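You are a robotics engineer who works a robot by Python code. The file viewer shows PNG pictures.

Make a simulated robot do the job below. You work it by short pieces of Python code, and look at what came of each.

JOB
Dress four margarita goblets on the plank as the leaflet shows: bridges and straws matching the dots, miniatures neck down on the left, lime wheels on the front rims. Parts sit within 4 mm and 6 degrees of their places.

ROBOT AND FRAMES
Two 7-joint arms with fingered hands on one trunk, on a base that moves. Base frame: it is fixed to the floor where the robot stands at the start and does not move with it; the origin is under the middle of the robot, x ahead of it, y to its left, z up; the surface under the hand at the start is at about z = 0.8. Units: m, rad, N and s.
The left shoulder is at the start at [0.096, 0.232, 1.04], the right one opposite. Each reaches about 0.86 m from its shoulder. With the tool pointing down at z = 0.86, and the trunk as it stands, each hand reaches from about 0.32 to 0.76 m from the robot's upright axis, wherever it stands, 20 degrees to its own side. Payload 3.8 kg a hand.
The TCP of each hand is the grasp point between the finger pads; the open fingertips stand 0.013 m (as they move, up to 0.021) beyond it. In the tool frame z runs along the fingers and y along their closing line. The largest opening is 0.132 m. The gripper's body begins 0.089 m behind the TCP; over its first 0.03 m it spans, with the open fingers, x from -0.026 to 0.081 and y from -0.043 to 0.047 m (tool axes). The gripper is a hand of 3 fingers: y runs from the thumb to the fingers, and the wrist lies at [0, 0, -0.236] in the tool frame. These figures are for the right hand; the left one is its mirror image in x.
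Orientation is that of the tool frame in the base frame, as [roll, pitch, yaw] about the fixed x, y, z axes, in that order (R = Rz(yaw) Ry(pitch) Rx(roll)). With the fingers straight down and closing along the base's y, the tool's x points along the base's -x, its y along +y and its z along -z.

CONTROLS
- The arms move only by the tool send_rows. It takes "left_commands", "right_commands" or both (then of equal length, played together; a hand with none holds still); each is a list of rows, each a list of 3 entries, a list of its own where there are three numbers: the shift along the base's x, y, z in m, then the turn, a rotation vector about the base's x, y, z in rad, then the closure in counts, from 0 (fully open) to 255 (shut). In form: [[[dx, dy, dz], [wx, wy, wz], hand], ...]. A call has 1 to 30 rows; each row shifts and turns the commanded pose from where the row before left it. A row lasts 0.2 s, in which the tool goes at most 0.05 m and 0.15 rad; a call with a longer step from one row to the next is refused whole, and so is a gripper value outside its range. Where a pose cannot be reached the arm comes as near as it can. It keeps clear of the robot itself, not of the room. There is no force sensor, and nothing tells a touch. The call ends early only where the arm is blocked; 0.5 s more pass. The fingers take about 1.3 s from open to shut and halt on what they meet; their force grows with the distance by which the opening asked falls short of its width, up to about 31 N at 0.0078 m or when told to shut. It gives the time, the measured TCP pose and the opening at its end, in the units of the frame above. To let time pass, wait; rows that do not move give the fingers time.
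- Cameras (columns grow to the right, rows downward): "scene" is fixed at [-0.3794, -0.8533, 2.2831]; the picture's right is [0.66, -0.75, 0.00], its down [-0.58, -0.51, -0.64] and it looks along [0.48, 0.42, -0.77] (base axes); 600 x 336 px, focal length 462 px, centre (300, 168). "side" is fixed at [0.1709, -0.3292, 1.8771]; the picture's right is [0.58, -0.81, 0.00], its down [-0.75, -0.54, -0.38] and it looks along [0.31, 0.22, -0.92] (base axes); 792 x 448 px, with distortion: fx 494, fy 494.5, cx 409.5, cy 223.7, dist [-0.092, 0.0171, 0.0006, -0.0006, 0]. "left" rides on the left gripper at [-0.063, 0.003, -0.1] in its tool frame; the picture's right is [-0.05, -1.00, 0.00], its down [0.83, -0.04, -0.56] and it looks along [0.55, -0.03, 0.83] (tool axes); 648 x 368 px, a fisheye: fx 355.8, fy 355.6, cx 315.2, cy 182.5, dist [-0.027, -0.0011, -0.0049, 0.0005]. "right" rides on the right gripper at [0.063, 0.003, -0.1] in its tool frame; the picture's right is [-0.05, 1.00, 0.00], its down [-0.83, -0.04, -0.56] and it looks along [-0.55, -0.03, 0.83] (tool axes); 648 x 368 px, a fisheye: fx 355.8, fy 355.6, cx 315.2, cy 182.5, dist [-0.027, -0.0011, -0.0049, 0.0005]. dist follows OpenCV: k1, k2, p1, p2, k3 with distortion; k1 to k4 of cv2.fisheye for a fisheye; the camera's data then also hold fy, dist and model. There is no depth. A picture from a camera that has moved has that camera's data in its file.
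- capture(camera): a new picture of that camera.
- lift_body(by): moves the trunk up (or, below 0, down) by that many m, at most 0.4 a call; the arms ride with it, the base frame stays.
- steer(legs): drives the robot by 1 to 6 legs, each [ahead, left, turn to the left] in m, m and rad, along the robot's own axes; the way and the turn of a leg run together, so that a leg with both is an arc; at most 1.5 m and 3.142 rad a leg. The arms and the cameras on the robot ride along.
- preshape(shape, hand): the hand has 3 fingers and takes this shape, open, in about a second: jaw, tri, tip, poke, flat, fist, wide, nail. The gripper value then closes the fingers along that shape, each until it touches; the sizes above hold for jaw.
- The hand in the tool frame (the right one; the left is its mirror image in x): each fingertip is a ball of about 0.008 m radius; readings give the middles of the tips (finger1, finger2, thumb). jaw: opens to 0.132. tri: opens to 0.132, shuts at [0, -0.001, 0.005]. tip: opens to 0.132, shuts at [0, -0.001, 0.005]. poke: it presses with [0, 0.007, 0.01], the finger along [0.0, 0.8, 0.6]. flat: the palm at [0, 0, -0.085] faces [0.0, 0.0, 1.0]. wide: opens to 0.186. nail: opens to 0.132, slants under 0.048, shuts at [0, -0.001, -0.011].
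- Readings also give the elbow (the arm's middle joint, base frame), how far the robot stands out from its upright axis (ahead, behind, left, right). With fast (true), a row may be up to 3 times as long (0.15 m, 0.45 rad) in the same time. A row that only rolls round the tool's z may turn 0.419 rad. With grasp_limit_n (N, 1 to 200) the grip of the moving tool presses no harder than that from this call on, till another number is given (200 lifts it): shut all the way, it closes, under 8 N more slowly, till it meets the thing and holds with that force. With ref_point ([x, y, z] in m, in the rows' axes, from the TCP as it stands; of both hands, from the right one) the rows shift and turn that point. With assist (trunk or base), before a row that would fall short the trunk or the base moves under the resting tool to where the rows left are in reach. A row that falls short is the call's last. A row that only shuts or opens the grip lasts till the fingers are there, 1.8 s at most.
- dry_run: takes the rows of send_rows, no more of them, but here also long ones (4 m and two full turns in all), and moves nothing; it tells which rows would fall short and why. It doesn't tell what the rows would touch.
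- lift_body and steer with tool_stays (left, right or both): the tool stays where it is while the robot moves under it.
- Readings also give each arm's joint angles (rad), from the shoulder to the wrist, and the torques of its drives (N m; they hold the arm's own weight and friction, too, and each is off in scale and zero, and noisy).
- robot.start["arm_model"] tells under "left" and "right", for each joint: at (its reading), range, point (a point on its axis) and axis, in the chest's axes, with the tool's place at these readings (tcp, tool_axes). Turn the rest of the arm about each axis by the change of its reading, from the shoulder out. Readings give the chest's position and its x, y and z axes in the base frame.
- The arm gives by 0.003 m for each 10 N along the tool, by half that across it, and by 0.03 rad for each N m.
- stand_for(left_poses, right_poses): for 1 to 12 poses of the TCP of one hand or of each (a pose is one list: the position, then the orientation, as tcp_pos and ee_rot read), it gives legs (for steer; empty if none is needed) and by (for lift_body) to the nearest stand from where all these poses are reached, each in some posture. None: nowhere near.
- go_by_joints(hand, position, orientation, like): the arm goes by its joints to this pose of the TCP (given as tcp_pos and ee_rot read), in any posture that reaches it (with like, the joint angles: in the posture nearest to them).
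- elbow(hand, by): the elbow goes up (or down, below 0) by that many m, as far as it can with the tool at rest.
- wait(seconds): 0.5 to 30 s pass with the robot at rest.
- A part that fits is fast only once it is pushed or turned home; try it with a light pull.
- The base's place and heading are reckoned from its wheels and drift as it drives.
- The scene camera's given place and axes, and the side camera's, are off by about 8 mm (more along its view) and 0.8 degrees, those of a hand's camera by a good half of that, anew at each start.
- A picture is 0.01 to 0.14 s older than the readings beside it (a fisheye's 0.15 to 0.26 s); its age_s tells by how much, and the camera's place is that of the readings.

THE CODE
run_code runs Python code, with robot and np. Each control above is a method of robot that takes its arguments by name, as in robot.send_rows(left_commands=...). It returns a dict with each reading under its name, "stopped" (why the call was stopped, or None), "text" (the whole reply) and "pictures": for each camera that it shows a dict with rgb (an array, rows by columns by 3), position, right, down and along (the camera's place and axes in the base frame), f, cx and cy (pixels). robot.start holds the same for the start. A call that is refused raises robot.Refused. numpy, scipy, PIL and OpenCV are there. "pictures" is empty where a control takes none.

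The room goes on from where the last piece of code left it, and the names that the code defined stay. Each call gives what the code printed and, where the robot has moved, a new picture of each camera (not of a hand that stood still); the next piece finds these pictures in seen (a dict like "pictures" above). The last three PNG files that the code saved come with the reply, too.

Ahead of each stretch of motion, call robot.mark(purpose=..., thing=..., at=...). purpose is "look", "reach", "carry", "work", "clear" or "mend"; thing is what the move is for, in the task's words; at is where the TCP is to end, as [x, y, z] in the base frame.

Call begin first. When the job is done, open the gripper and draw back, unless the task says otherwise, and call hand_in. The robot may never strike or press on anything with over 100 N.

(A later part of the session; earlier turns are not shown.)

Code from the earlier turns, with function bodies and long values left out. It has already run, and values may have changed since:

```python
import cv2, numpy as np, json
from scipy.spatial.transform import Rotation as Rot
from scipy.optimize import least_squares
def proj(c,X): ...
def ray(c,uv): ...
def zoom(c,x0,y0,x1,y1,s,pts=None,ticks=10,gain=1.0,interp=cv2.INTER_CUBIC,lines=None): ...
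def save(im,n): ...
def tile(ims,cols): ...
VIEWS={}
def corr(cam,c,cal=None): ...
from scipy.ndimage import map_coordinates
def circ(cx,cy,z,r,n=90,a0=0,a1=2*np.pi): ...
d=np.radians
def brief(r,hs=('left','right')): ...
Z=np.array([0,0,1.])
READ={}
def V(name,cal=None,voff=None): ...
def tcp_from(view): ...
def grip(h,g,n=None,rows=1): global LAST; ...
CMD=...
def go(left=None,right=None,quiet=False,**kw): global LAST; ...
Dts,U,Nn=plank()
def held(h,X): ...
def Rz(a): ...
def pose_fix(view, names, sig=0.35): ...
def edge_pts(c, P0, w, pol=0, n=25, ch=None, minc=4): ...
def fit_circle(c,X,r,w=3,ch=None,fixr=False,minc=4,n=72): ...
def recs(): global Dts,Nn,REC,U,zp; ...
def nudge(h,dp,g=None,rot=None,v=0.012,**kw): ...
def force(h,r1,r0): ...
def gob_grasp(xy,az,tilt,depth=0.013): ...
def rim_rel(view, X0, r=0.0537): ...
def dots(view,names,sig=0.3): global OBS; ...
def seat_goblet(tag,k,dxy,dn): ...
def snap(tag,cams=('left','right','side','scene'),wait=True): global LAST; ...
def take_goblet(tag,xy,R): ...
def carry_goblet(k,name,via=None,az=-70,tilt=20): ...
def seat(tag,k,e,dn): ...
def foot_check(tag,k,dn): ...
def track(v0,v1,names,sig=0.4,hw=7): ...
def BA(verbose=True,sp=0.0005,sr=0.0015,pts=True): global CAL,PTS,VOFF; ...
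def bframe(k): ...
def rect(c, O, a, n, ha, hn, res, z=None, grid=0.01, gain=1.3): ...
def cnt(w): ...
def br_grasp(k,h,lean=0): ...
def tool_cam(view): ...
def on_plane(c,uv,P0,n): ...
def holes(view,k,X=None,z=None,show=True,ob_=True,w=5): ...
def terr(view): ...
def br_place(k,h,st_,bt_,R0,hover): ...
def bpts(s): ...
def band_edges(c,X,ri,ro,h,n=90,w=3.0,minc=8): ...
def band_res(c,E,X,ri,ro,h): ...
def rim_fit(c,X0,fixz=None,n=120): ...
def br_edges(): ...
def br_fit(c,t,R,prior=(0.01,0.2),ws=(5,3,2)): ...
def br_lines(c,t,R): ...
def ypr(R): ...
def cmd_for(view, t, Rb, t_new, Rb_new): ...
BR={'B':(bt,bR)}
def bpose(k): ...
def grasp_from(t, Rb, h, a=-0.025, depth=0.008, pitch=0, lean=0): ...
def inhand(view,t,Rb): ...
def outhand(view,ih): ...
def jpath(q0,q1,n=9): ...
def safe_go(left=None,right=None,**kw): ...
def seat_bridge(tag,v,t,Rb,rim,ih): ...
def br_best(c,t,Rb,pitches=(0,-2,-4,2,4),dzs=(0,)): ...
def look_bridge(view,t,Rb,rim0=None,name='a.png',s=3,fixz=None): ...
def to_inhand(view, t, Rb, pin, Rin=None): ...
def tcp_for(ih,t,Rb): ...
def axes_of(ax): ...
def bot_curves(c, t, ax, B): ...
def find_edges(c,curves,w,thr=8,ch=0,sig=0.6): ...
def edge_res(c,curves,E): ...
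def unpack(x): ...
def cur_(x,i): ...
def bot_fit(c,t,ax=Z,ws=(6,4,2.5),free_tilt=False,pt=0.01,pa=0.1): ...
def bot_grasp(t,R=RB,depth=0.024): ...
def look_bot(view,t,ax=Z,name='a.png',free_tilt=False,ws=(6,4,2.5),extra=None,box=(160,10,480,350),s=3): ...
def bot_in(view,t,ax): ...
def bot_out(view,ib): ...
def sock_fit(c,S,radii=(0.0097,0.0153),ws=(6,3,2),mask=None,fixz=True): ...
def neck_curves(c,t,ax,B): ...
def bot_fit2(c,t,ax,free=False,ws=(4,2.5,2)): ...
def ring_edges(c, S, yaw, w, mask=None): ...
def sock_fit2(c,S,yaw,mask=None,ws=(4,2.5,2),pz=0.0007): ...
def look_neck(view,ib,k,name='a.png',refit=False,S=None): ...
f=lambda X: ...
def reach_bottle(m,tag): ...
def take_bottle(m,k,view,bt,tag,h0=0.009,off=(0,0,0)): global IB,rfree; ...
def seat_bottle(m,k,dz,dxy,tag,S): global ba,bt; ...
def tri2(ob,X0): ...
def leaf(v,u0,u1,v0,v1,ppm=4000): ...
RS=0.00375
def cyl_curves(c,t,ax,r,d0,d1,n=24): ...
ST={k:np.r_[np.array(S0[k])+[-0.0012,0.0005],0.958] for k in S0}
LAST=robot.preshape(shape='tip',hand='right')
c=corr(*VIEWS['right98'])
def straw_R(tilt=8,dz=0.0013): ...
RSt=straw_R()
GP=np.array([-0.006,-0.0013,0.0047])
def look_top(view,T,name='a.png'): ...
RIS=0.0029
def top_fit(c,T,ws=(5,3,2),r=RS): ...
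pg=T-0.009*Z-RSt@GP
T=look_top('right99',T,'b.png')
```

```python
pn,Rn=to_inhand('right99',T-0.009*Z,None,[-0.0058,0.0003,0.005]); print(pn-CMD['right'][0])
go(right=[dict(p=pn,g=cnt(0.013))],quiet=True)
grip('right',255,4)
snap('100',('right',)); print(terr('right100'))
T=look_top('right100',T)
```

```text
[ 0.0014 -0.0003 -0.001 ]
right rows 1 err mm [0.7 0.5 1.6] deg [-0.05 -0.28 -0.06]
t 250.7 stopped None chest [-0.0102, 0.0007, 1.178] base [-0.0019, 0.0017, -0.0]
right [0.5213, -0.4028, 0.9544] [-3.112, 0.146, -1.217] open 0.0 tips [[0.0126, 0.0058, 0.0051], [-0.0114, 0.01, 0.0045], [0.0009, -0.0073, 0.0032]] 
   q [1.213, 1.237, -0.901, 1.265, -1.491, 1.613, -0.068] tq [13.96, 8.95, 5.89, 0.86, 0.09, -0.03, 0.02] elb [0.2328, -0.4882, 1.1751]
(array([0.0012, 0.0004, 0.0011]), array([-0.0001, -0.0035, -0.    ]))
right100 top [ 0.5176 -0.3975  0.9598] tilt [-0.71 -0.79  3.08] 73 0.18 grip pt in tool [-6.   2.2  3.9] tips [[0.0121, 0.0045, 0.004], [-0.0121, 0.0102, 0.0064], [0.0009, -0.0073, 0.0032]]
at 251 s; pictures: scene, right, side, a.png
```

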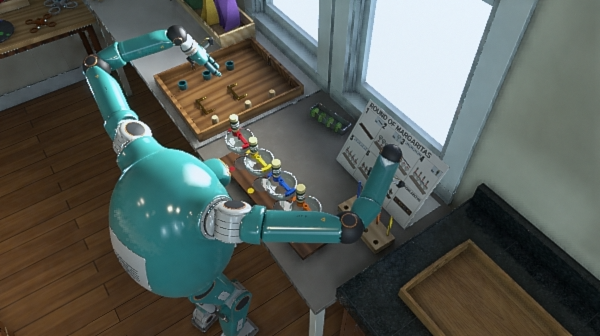

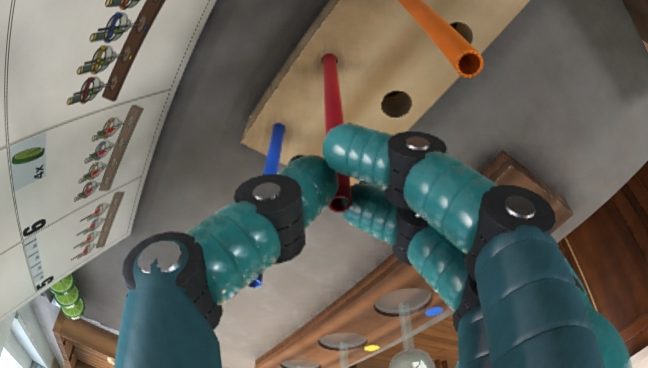

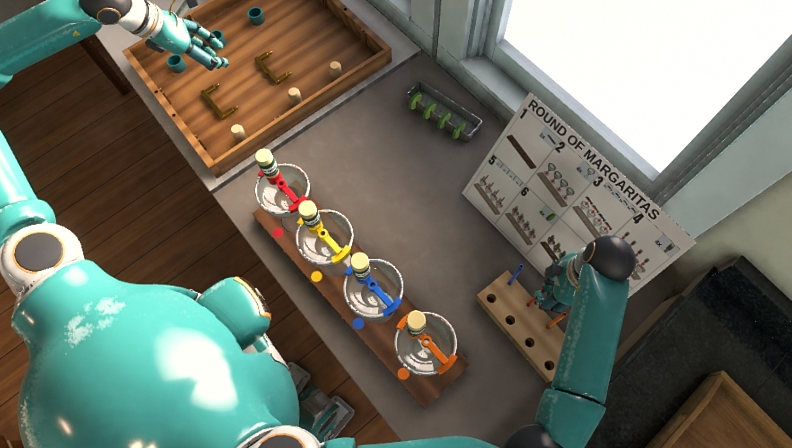

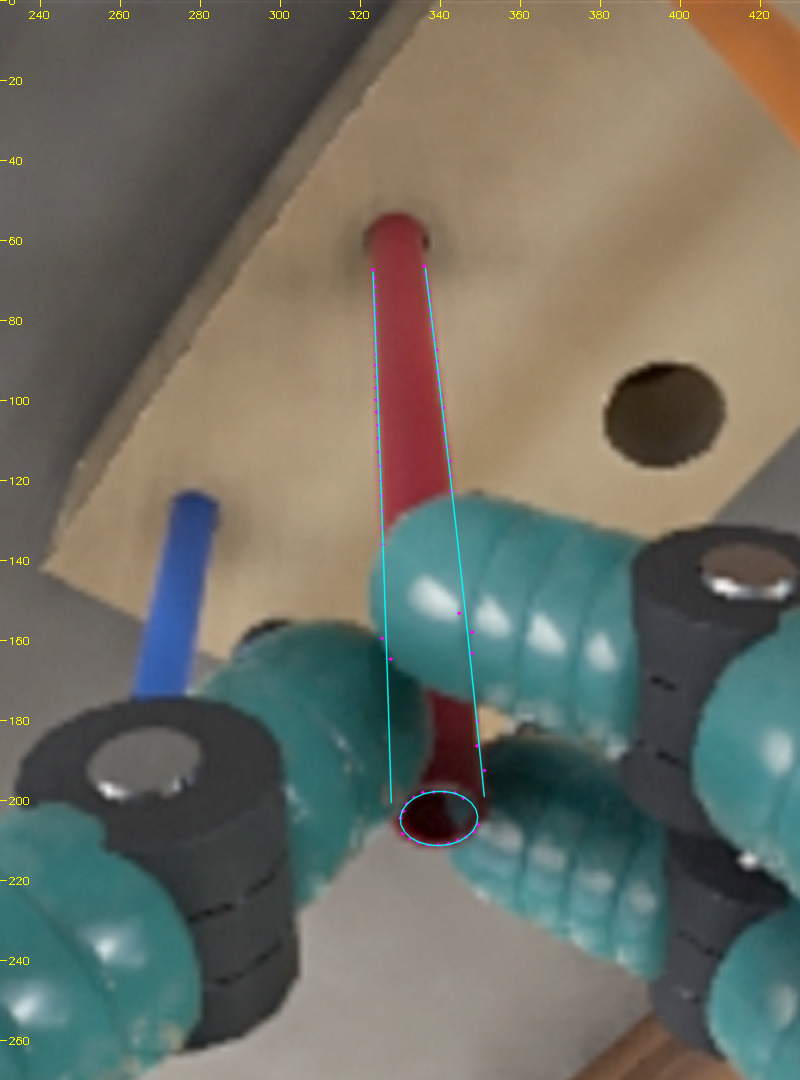

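```python
pgrip=tcp_from('right100'); IS=bot_in('right100',T,Z)
robot.mark(purpose='carry',thing='red straw',at=list(BR['R'][0]+0.055*Z))
p=CMD['right'][0]
go(right=[dict(p=p+0.042*Z,v=0.012)],quiet=True)
snap('101',('right','side')); brief(LAST,['right'])
c=corr(*VIEWS['right101']); t,a=bot_out('right101',IS)
L=[proj(c,q[0]) for q in cyl_curves(c,t,a,RS,0,0.15)]+[proj(c,circ(*(t-dd*a),RS)) for dd in(0.145,0.15,0.155)]
save(tile([zoom(c,290,10,370,220,5,ticks=10,gain=1.3),zoom(c,290,10,370,220,5,ticks=10,gain=1.3,lines=L)],2),'a.png')
```

```text
right rows 5 err mm [ 1.1 -0.3  1.1] deg [-0.05 -0.28 -0.06]
t 253.0 stopped None chest [-0.0103, 0.0007, 1.178] base [-0.0019, 0.0017, -0.0]
right [0.5217, -0.4035, 0.9959] [-3.112, 0.146, -1.217] open 0.0 tips [[0.0121, 0.0045, 0.004], [-0.0121, 0.0102, 0.0064], [0.0009, -0.0073, 0.0032]] 
   q [1.285, 1.255, -0.887, 1.251, -1.473, 1.695, -0.061] tq [14.2, 7.72, 5.78, 0.56, 0.07, 0.0, 0.02] elb [0.2358, -0.4886, 1.1893]
at 253 s; pictures: scene, right, side, a.png
```

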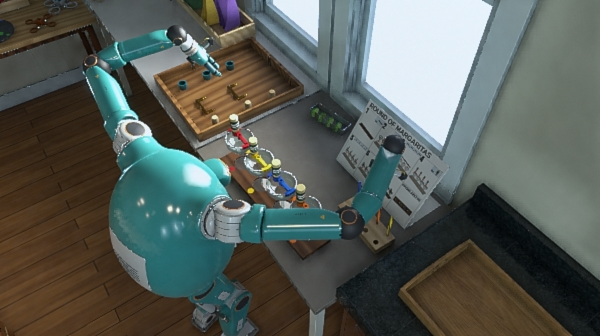

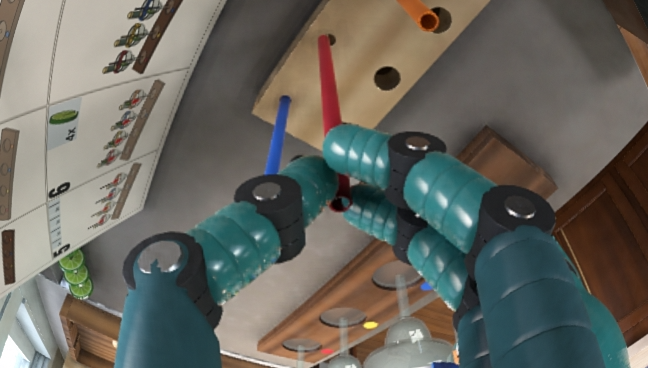

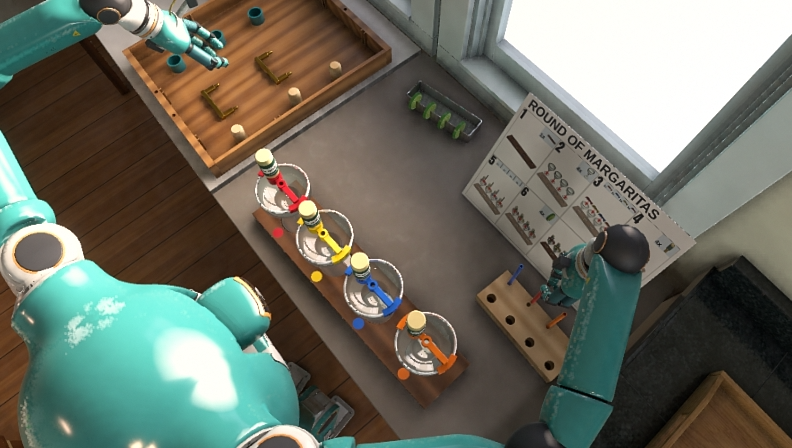

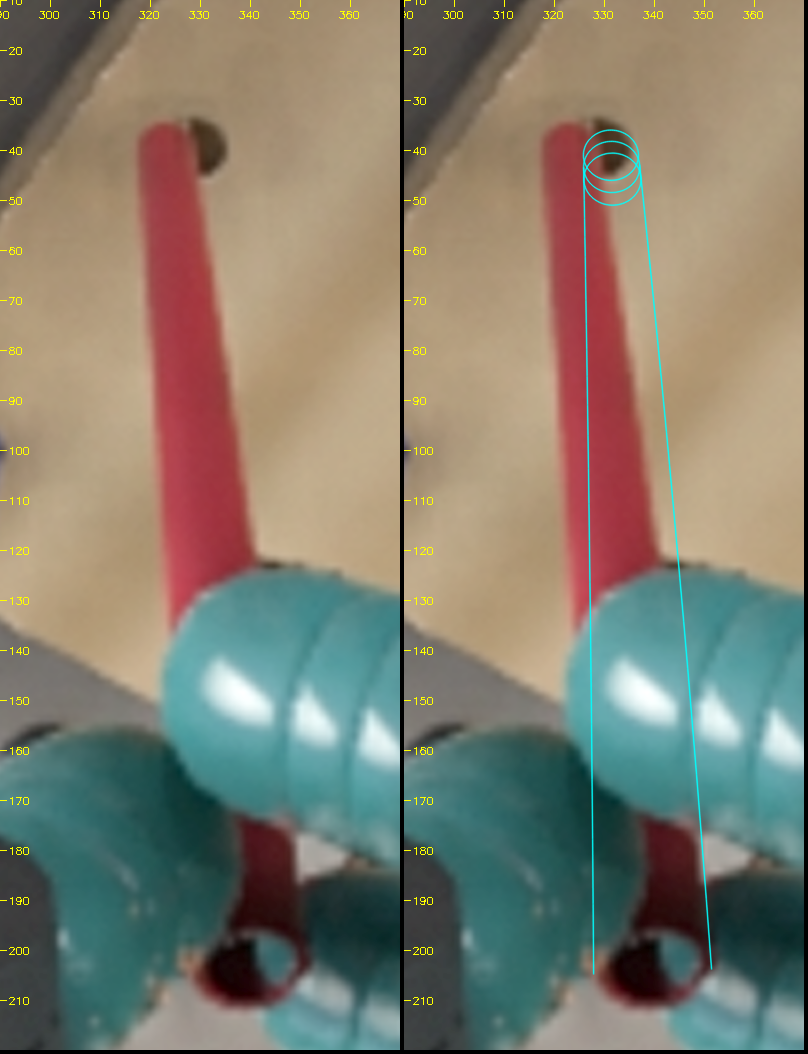

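```python
LS=0.149
def straw_curves(c,t,ax,L):
    e1,e2,ax=axes_of(np.array(ax,float)); v=c['position']-t; a0=np.arctan2(v@e2,v@e1); th=a0+np.linspace(-1.2,1.2,9)
    return cyl_curves(c,t,ax,RS,0.062,L-0.001,26)+[(t-L*ax+RS*(np.outer(np.cos(th),e1)+np.outer(np.sin(th),e2)),None)]
def straw_fit(c,t,ax,L=None,ws=(9,5,3,2),use_end=True,pa=0.1):
    L=L or LS; t0=np.array(t,float); ax0=np.array(ax,float); e1,e2,_=axes_of(ax0); x=np.zeros(4); lat=c['right']-ax0*(c['right']@ax0); lat/=np.linalg.norm(lat)
    def P(y):
        a=ax0+y[0]*e1+y[1]*e2; a/=np.linalg.norm(a); return t0-0.009*ax0+y[2]*lat+0.009*a,a,L
    for w in ws:
        E=find_edges(c,straw_curves(c,*P(x)),w,thr=10)
        if w>4:   # first passes: keep the edge whose side matches
            pass
        if not use_end: E=E[E[:,0]<2]
        s=least_squares(lambda y:np.r_[edge_res(c,straw_curves(c,*P(y)),E),y[:2]/pa,y[2]/0.001,y[3]],x,loss='cauchy',f_scale=0.4 if w<4 else 1.5,x_scale=0.001); x=s.x
    return (*P(x)[:2],E,np.median(np.abs(s.fun[:-4])))
def end_guess(c,t,uv,L=None):
    # axis through t whose lower end is seen at uv
    L=L or LS; r=ray(c,np.array(uv,float)); r=np.array(r).reshape(-1)[-3:]; r/=np.linalg.norm(r); o=c['position']-t; b=o@r; s=-b+np.sqrt(b*b-o@o+L*L); return -(o+s*r)/L
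a0=end_guess(c,t,(323.3,39.6)); t1,a1,E,md=straw_fit(c,t,a0,ws=(3,2)); print(t1,np.degrees(a1[:2]),len(E),md)
IS=bot_in('right101',t1,a1); print(IS)
save(zoom(c,290,10,370,220,5,ticks=10,gain=1.3,lines=[proj(c,q[0]) for q in straw_curves(c,t1,a1,LS)],pts=E[:,2:4]),'a.png')
c2=V('side101'); save(zoom(c2,505,275,565,325,14,lines=[proj(c2,np.array([t1,t1-LS*a1]))]),'b.png')
```

```text
[ 0.5172 -0.3983  1.0026] [-2.566   0.3998] 61 0.12634586126550226
(array([-0.0073,  0.002 , -0.005 ]), array([-0.1681,  0.0089, -0.9857]))
at 253 s; pictures: a.png, b.png
```

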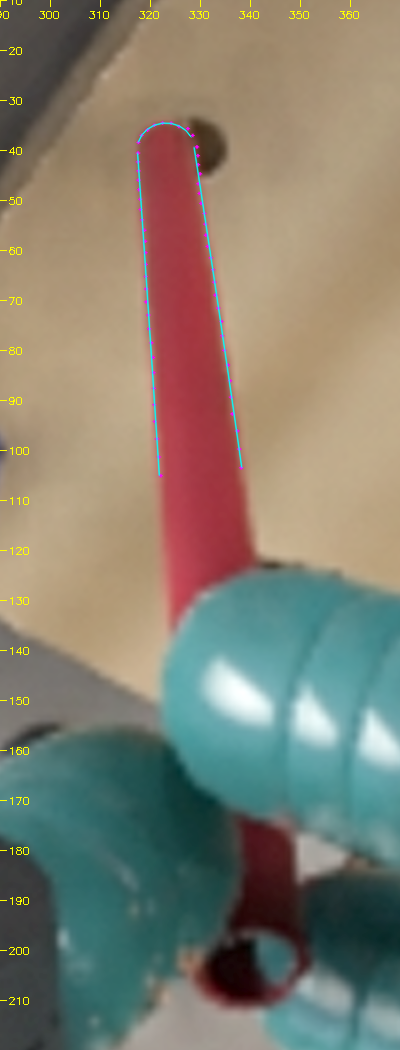

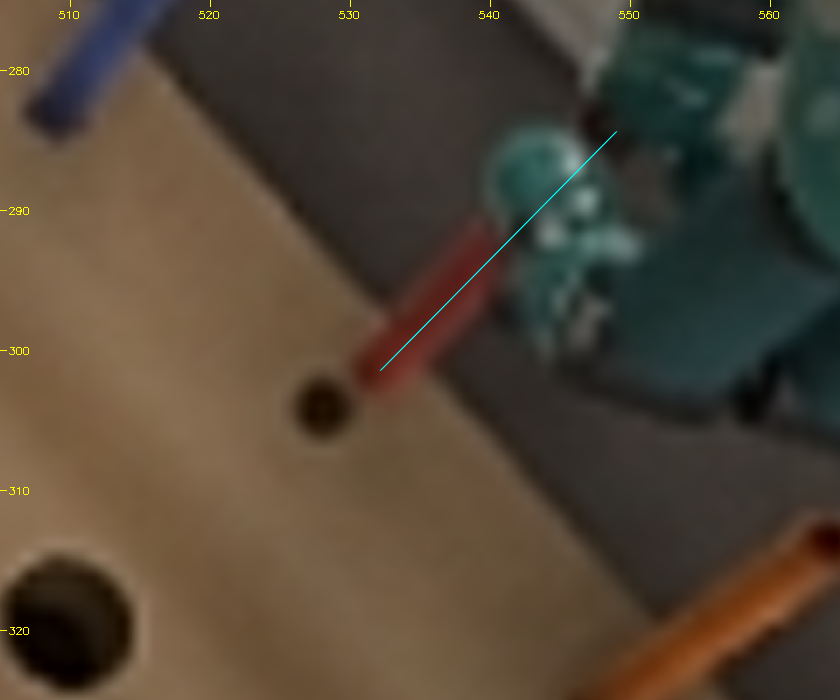

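```python
SS_={'R':np.array([0.3912,0.1402,0.993]),'Y':np.array([0.3592,0.0031,0.993]),'B':np.array([0.3335,-0.1352,0.9925]),'O':np.array([0.3064,-0.2715,0.993])}
def upright(R,ib): a=R@ib[1]; v=np.cross(a,Z); return Rot.from_rotvec(v/np.linalg.norm(v)*np.arcsin(np.linalg.norm(v))).as_matrix()@R
def small_fit(c,S,yaw,mask=None,ws=(7,4,2.5,2),pz=0.0007):
    x=np.zeros(3); S=np.array(S,float); a=np.array([np.cos(yaw),np.sin(yaw),0])
    res=lambda y,E:((proj(c,S+y+np.c_[E[:,1:3],0*E[:,0]])-E[:,3:5])*E[:,5:7]).sum(1)
    for w in ws:
        E=ring_edges(c,S+x+0.0289*a,yaw,w,mask); E=E[E[:,0]<0]
        s=least_squares(lambda y:np.r_[res(y,E),y[2]/pz],x,loss='cauchy',f_scale=0.4 if w<4 else 1.5,x_scale=0.001); x=s.x
    return S+x,E,np.median(np.abs(s.fun[:-1]))
def look_straw(view,ib,k,S=None,name='a.png',refit=True,use_end=True,ws=(4,3,2)):
    c=corr(*VIEWS[view]); t0,a0=bot_out(view,ib); S=SS_[k] if S is None else S
    t1,a1,E,md=straw_fit(c,t0,a0,ws=ws,use_end=use_end,pa=0.1 if use_end else 0.01); mv=1000*((t1-LS*a1)-(t0-LS*a0)); t,a=(t1,a1) if refit else (t0,a0)
    e1,e2,_=axes_of(a); th=np.linspace(0,2*np.pi,30); ring=np.outer(np.cos(th),e1)+np.outer(np.sin(th),e2)
    hull=cv2.convexHull(np.vstack([proj(c,t-0.02*a+RS*ring),proj(c,t-min(LS,t[2]-S[2])*a+RS*ring)]).astype(np.float32))
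    mask=lambda u,v:np.array([cv2.pointPolygonTest(hull,(float(x),float(y)),True)<-1.0 for x,y in zip(u,v)])
    S2,E2,md2=small_fit(c,S,d(78.4),mask); end=t-LS*a
    print(view,'straw top',t,'tilt',np.round(np.degrees(a[:2]),2),len(E),'%.2f'%md,'end moved',np.round(mv,1),'| sock',S2,len(E2),'%.2f'%md2,'| end-sock mm',np.round(1000*(end-S2),2))
    L=[proj(c,q[0]) for q in straw_curves(c,t,a,LS)]+[proj(c,circ(*S2,r)) for r in(0.00467,0.0093)]; u=int(proj(c,S2[None])[0,0])
    save(tile([zoom(c,u-40,5,u+40,110,9,ticks=10,gain=1.2),zoom(c,u-40,5,u+40,110,9,ticks=10,gain=1.2,lines=L,pts=np.vstack([E[:,2:4],E2[:,3:5]]))],2),name)
    return t,a,S2,end
Rq=upright(RSt,IS); pf=SS_['R']+0.011*Z-Rq@(IS[0]-LS*IS[1]); print(pf)
p=CMD['right'][0]
W=[dict(p=p+[-0.03,0.025,0.075],v=0.04,b=0.04),dict(p=pf+0.085*Nn-0.04*U+0.012*Z,R=Rq,v=0.047,b=0.05),dict(p=pf+0.014*Z,v=0.03,b=0.01),dict(p=pf,v=0.006)]
safe_go(right=W); snap('102',('right','left')); rfree=LAST; print(terr('right102'))
st,sa,S_,end=look_straw('right102',IS,'R')
```

```text
[0.3952 0.1349 1.1468]
right rows 18 err mm [0.5 0.9 1.9] deg [ 0.21 -0.07 -0.02]
t 256.9 stopped None chest [-0.0123, -0.0005, 1.1788] base [-0.0019, 0.0017, -0.0]
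right [0.3957, 0.1358, 1.1487] [3.135, 0.172, -1.222] open 0.0 tips [[0.0121, 0.0045, 0.004], [-0.012, 0.0093, 0.0052], [0.0009, -0.0073, 0.0032]] 
   q [2.009, 0.342, -1.07, 1.258, -1.269, 1.696, 1.073] tq [15.49, 6.62, 5.71, -0.66, 0.04, -0.12, -0.05] elb [0.3351, -0.1772, 1.292]
(array([ 0.0005, -0.0005,  0.0033]), array([ 0.0031, -0.0023,  0.001 ]))
right102 straw top [0.3921 0.1398 1.1563] tilt [ 1.31 -0.17] 56 0.27 end moved [-3.2  0.1  0. ] | sock [0.392  0.1394 0.9929] 32 0.23 | end-sock mm [-3.25  0.84 14.4 ]
at 257 s; pictures: scene, right, side, a.png
```

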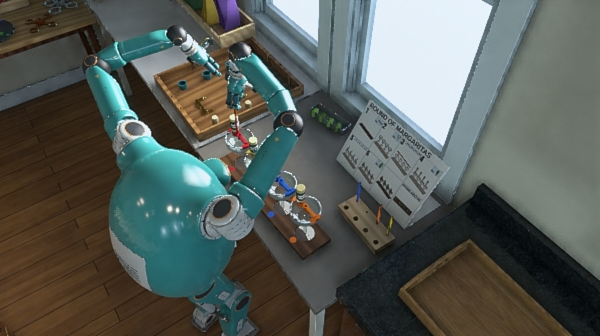

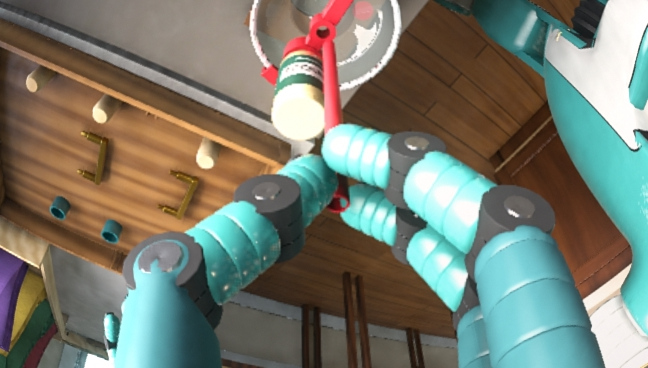

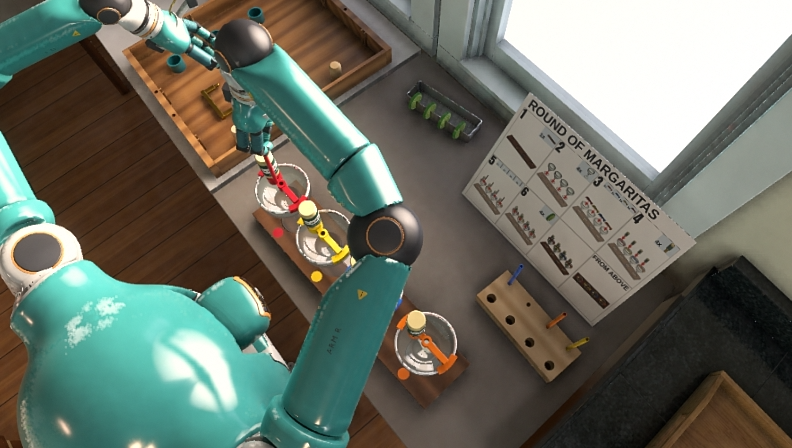

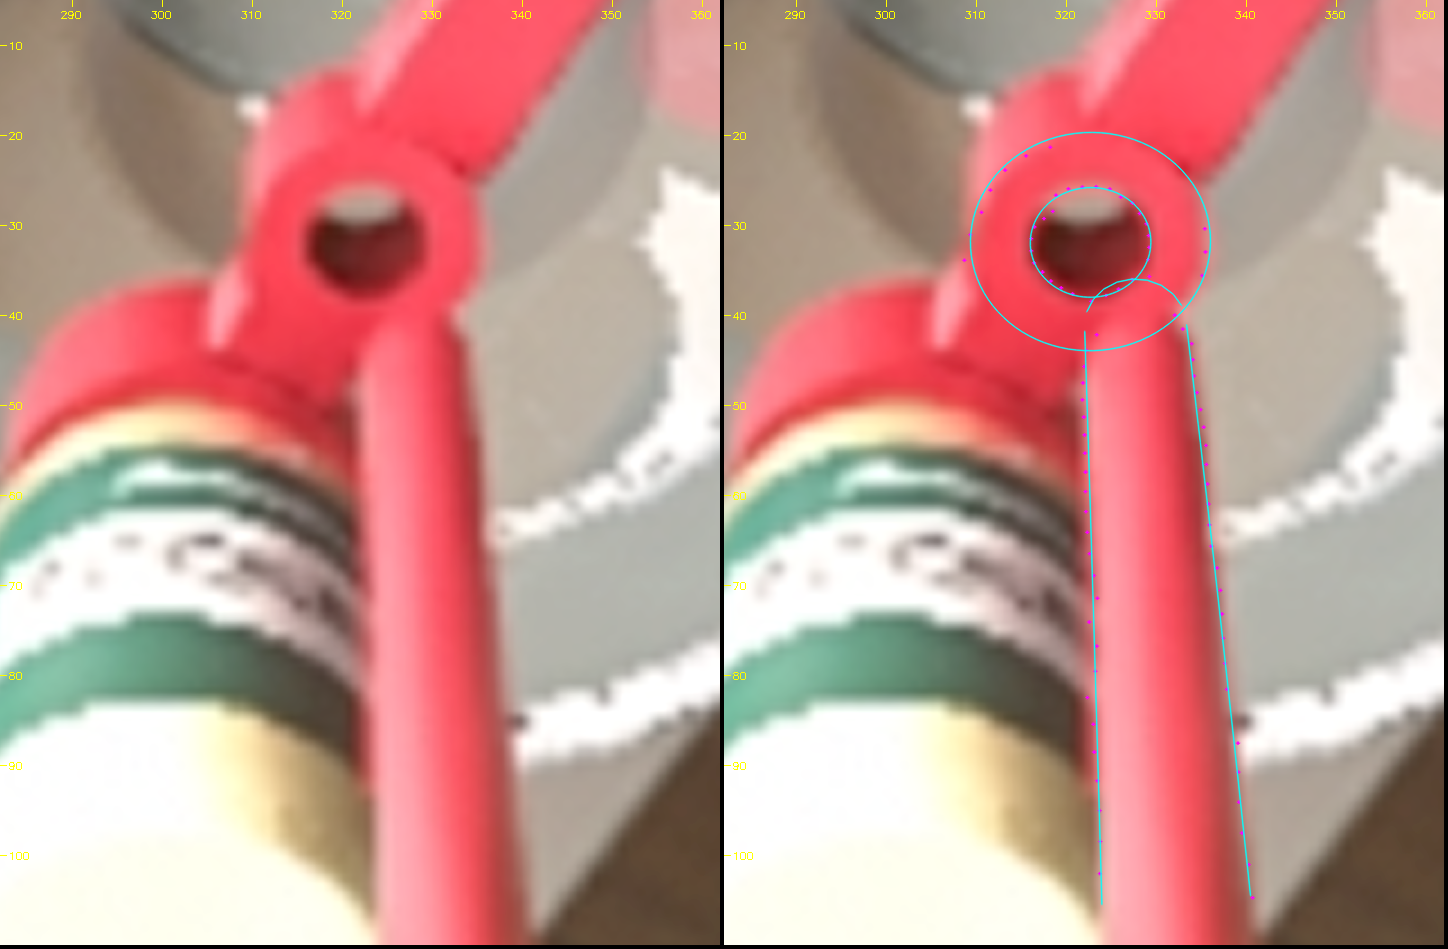

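```python
snap('103',('right','left'))
def enh(c,x0,y0,x1,y1,s,ch=1,lo=40,hi=130):
    im=zoom(c,x0,y0,x1,y1,s,ticks=0)[...,ch].astype(float); g=np.clip((im-lo)/(hi-lo),0,1)*255; return np.dstack([g]*3).astype(np.uint8)
save(tile([enh(corr(*VIEWS[v]),305,15,350,65,14) for v in('right102','right103')],2),'a.png')
c=corr(*VIEWS['left103']); save(zoom(c,520,140,648,290,6,gain=1.2,lines=[proj(c,np.array([st,st-LS*sa]))]),'b.png')
```

```text
at 258 s; pictures: scene, side, a.png, b.png
```

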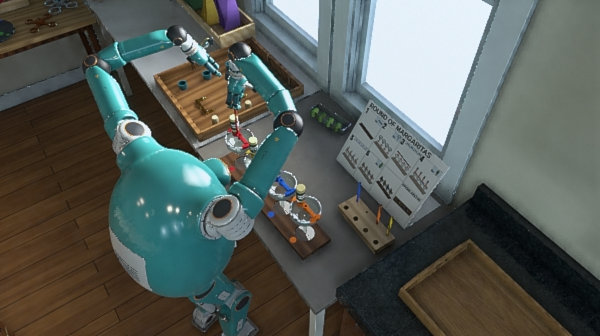

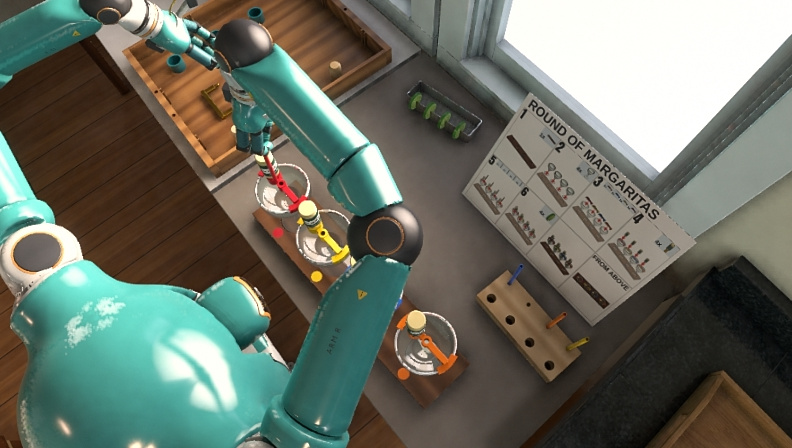

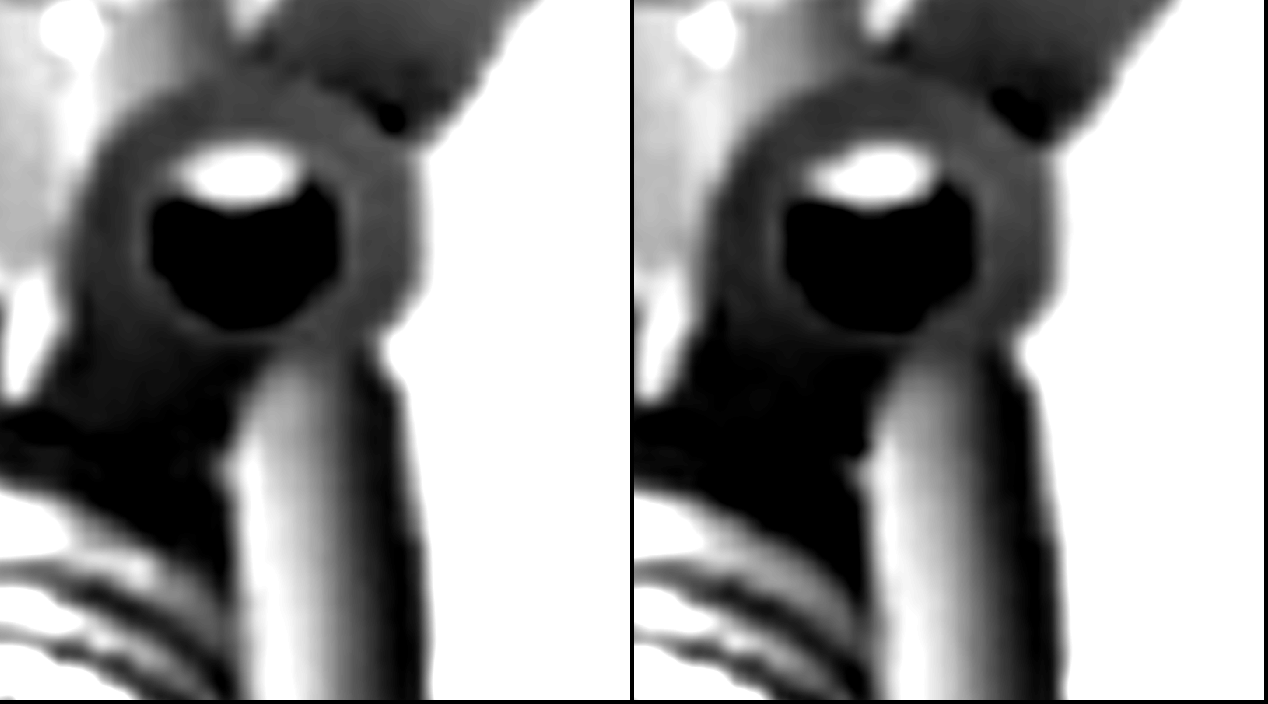

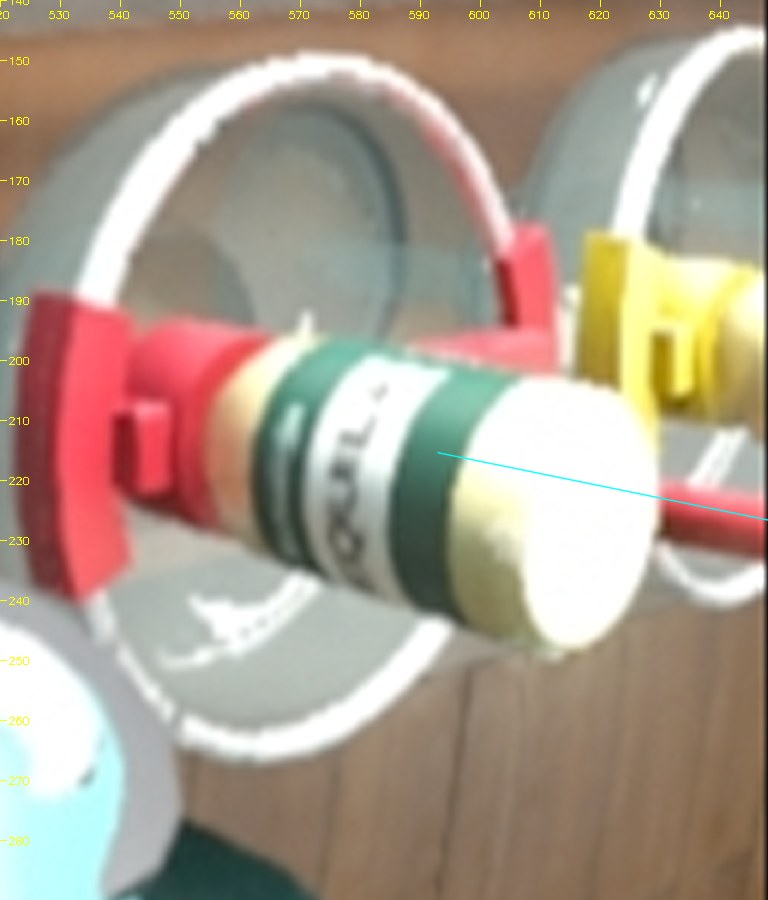

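```python
c=corr(*VIEWS['right103']); t,a=bot_out('right103',IS)
a0=end_guess(c,st,(327.7,44.0)); IS=bot_in('right102',st,a0); st,sa,S_,end=look_straw('right103',IS,'R',use_end=False,ws=(2,))
IS=bot_in('right103',st,sa)
dp=S_+0.005*Z-end; print(dp)
nudge('right',dp*[0.8,0.8,1],v=0.003,quiet=True)
snap('104',('right',)); print(terr('right104'),force('right',LAST,rfree))
st,sa,S_,end=look_straw('right104',IS,'R',S=S_,ws=(3,2))
```

```text
right103 straw top [0.3921 0.14   1.1563] tilt [0.77 1.17] 51 0.18 end moved [ 1.9 -5.1 -0. ] | sock [0.392  0.1394 0.993 ] 25 0.21 | end-sock mm [-1.85 -2.43 14.37]
[ 0.0019  0.0024 -0.0094]
right rows 5 err mm [ 0.6 -0.7  1.6] deg [ 0.21 -0.07 -0.02]
(array([ 0.001 , -0.0006,  0.0025]), array([ 0.0023, -0.0019, -0.0001])) [ 0.4 -0.2  0.4]
right104 straw top [0.3943 0.1421 1.1461] tilt [1.1  1.28] 56 0.19 end moved [-0.5 -0.1  0. ] | sock [0.3917 0.1394 0.9929] 27 0.35 | end-sock mm [-0.26 -0.66  4.27]
at 260 s; pictures: scene, right, side, a.png
```

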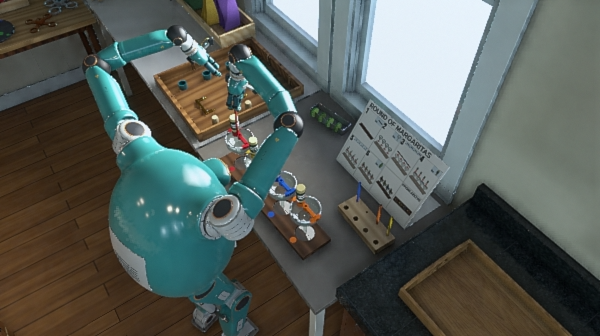

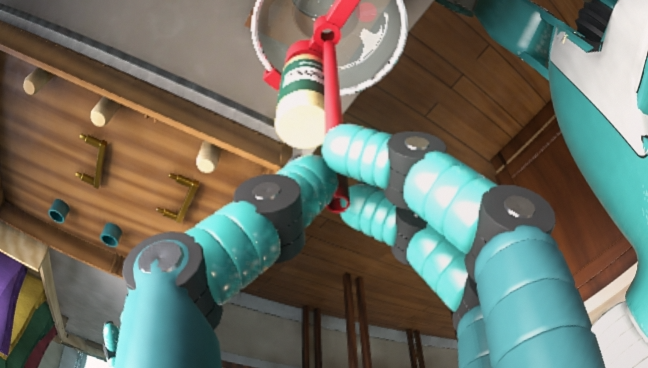

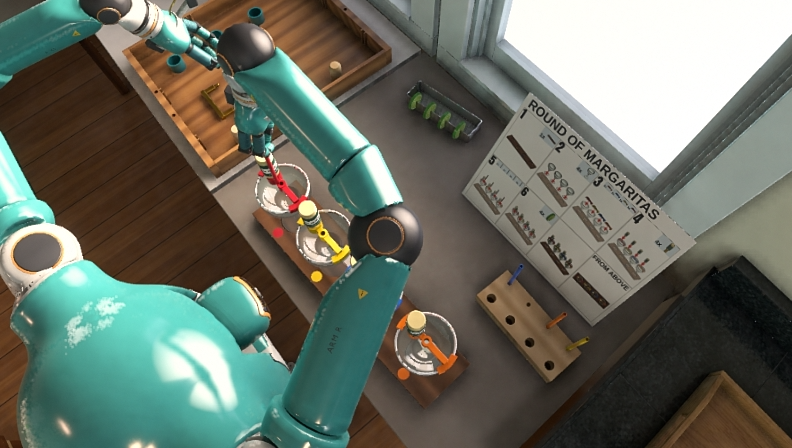

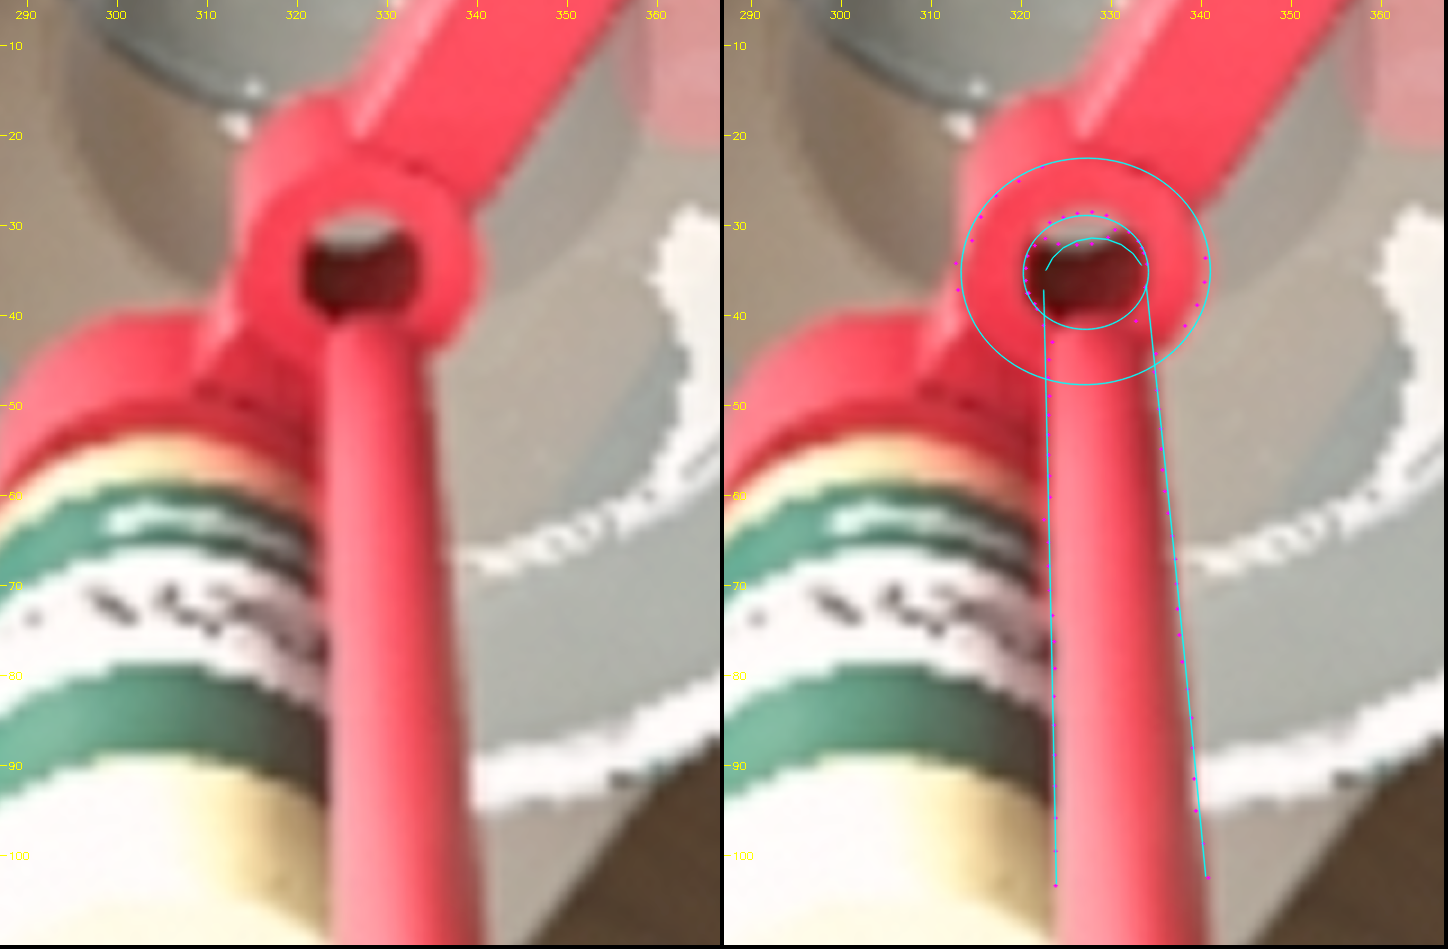

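```python
c=corr(*VIEWS['right104']); a0=end_guess(c,st,(328.4,44.4)); IS=bot_in('right104',st,a0)
st,sa,S_,end=look_straw('right104',IS,'R',S=S_,ws=(2,1.5))
IS=bot_in('right104',st,sa); dp=S_+0.004*Z-end; print(dp)
```

```text
right104 straw top [0.3945 0.1421 1.1461] tilt [ 2.01 -0.82] 60 0.22 end moved [-0.3  0.1  0. ] | sock [0.3919 0.1393 0.9929] 33 0.29 | end-sock mm [-2.63  4.89  4.37]
[ 0.0026 -0.0049 -0.0004]
at 260 s; pictures: a.png
```

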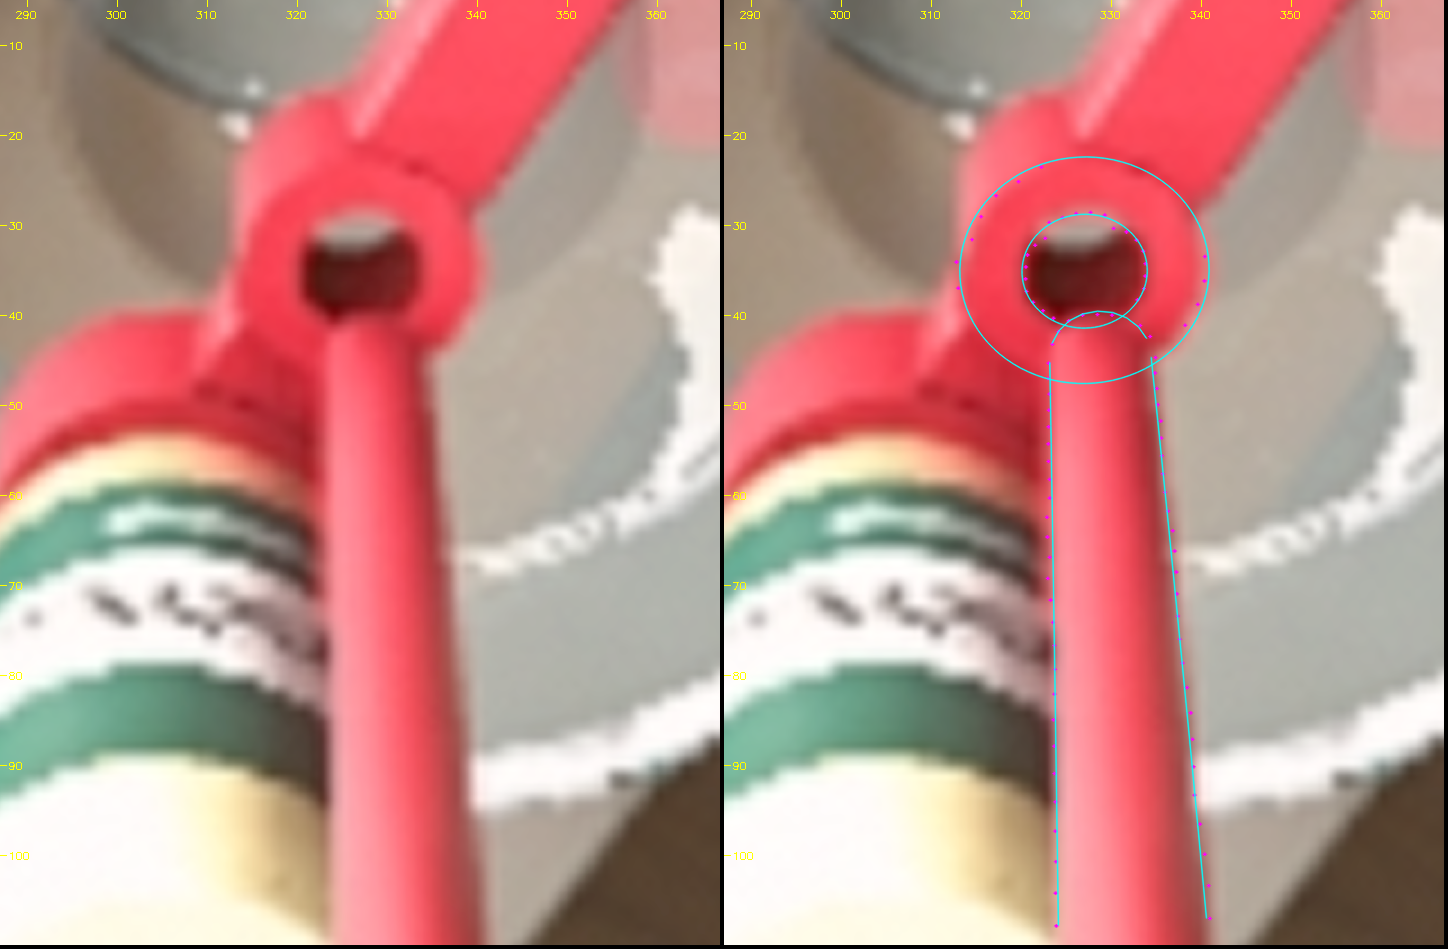

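```python
nudge('right',[0.0023,-0.0042,-0.0003],v=0.002,quiet=True)
snap('105',('right',)); print(terr('right105'),force('right',LAST,rfree))
st,sa,S_,end=look_straw('right105',IS,'R',S=S_,ws=(2.5,2))
```

```text
right rows 4 err mm [ 1.1 -0.1  2.6] deg [ 0.23 -0.12  0.08]
(array([0.0019, 0.0005, 0.0028]), array([ 0.005 , -0.0023, -0.0003])) [ 0.4 -0.3  2.8]
right105 straw top [0.3976 0.139  1.1462] tilt [ 2.06 -0.21] 59 0.31 end moved [-0.2 -1.9 -0. ] | sock [0.3923 0.1409 0.9928] 22 0.18 | end-sock mm [ 0.03 -1.36  4.4 ]
at 261 s; pictures: scene, right, side, a.png
```

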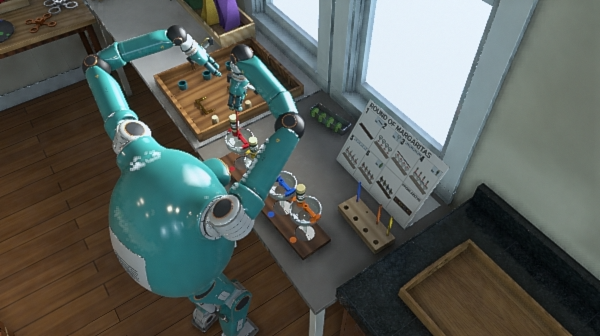

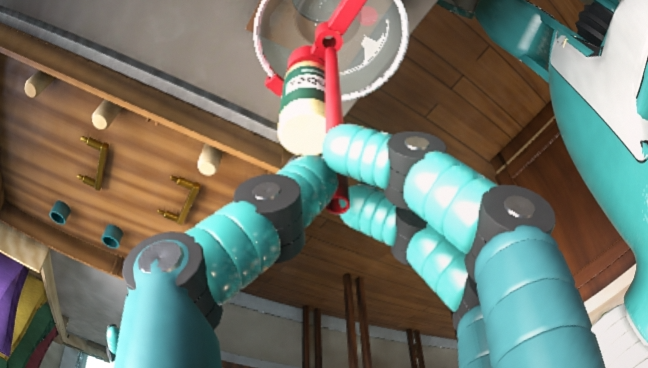

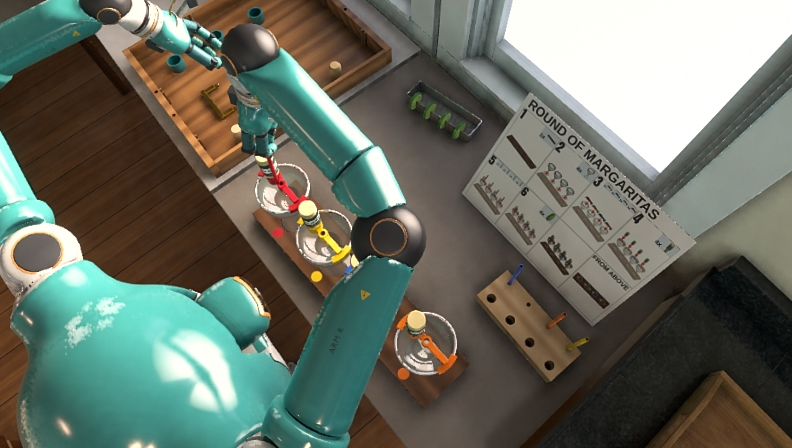

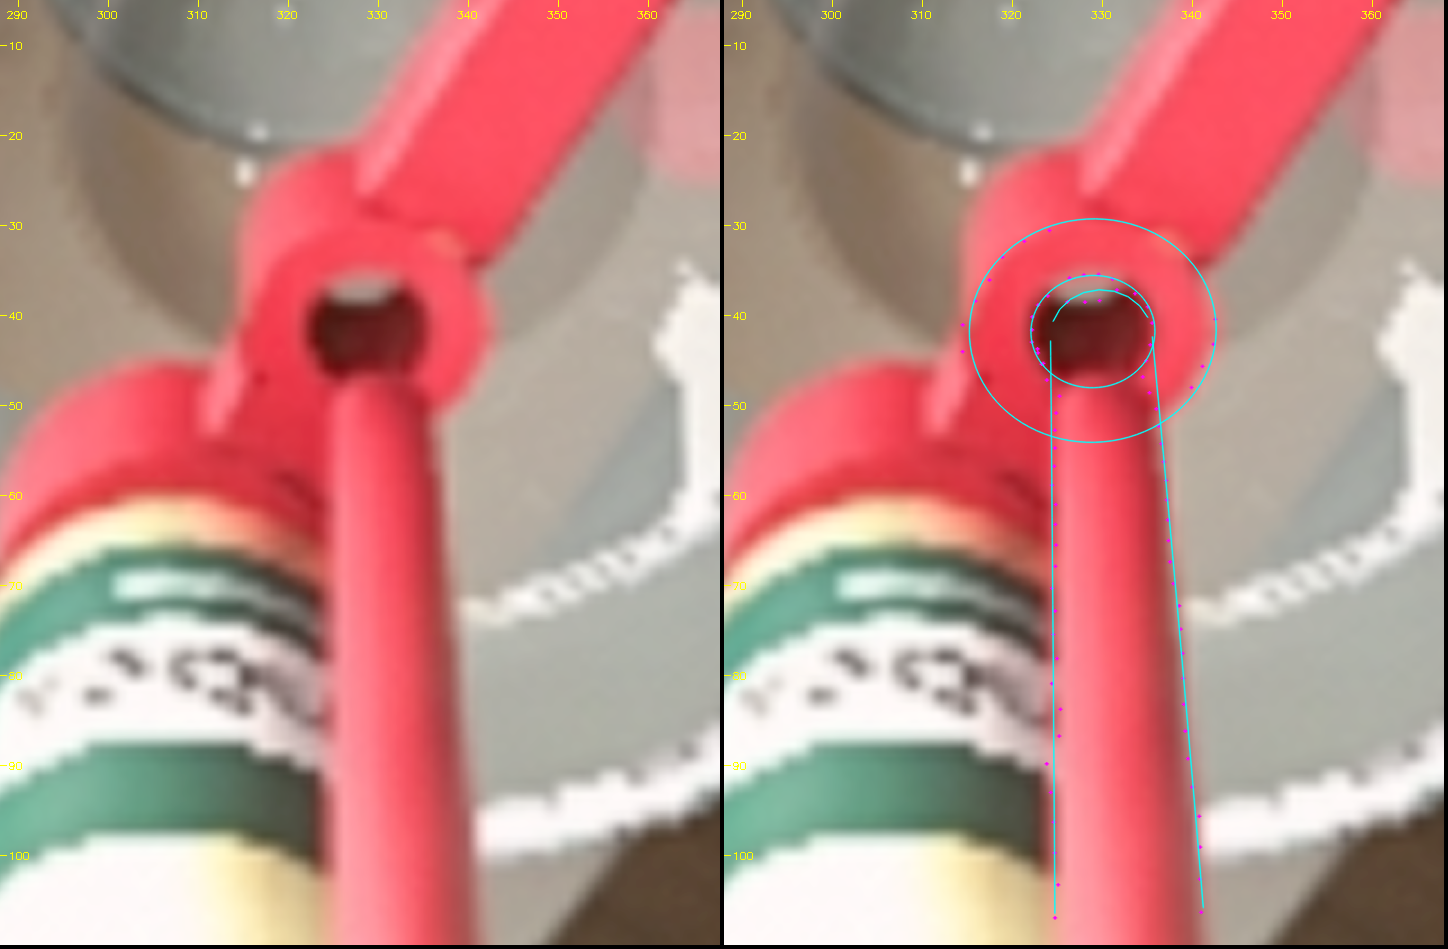

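```python
LS=0.154
def apex(c,u0,v0,v1,name=None):
    # rows where the colour leaves the straw's, scanning up from v1 to v0 in three columns
    img=cv2.GaussianBlur(c['rgb'].astype(np.float32),(0,0),0.5); vs=np.arange(v1,v0,-0.125); out=[]
    for du in(-1.5,0,1.5):
        v=np.stack([map_coordinates(img[...,m],[vs,np.full_like(vs,u0+du)],order=1) for m in range(3)],1); g=np.gradient(np.linalg.norm(v-v[0],axis=1))/0.125
        pk=[j for j in range(1,len(g)-1) if g[j]>=g[j-1] and g[j]>g[j+1] and g[j]>6]; out.append([(round(vs[j],1),int(g[j])) for j in pk[:3]])
    return out
nudge('right',[0,0,0.004],v=0.002,quiet=True)
snap('106',('right',)); print(terr('right106'),force('right',LAST,rfree))
c=corr(*VIEWS['right106']); print(apex(c,329.5,30,55))
save(zoom(c,290,5,370,110,9,ticks=10,gain=1.2),'a.png')
```

```text
right rows 3 err mm [ 1.   0.3 -0.3] deg [ 0.18 -0.14 -0.09]
(array([ 0.0001, -0.0011,  0.0008]), array([ 0.0023, -0.0021,  0.0003])) [ 0.3 -0.3  0.3]
[[(np.float64(43.1), 69), (np.float64(42.1), 42), (np.float64(41.1), 15)], [(np.float64(46.1), 9), (np.float64(42.1), 49), (np.float64(41.1), 28)], [(np.float64(48.1), 7), (np.float64(46.1), 9), (np.float64(42.1), 41)]]
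at 263 s; pictures: scene, right, side, a.png
```

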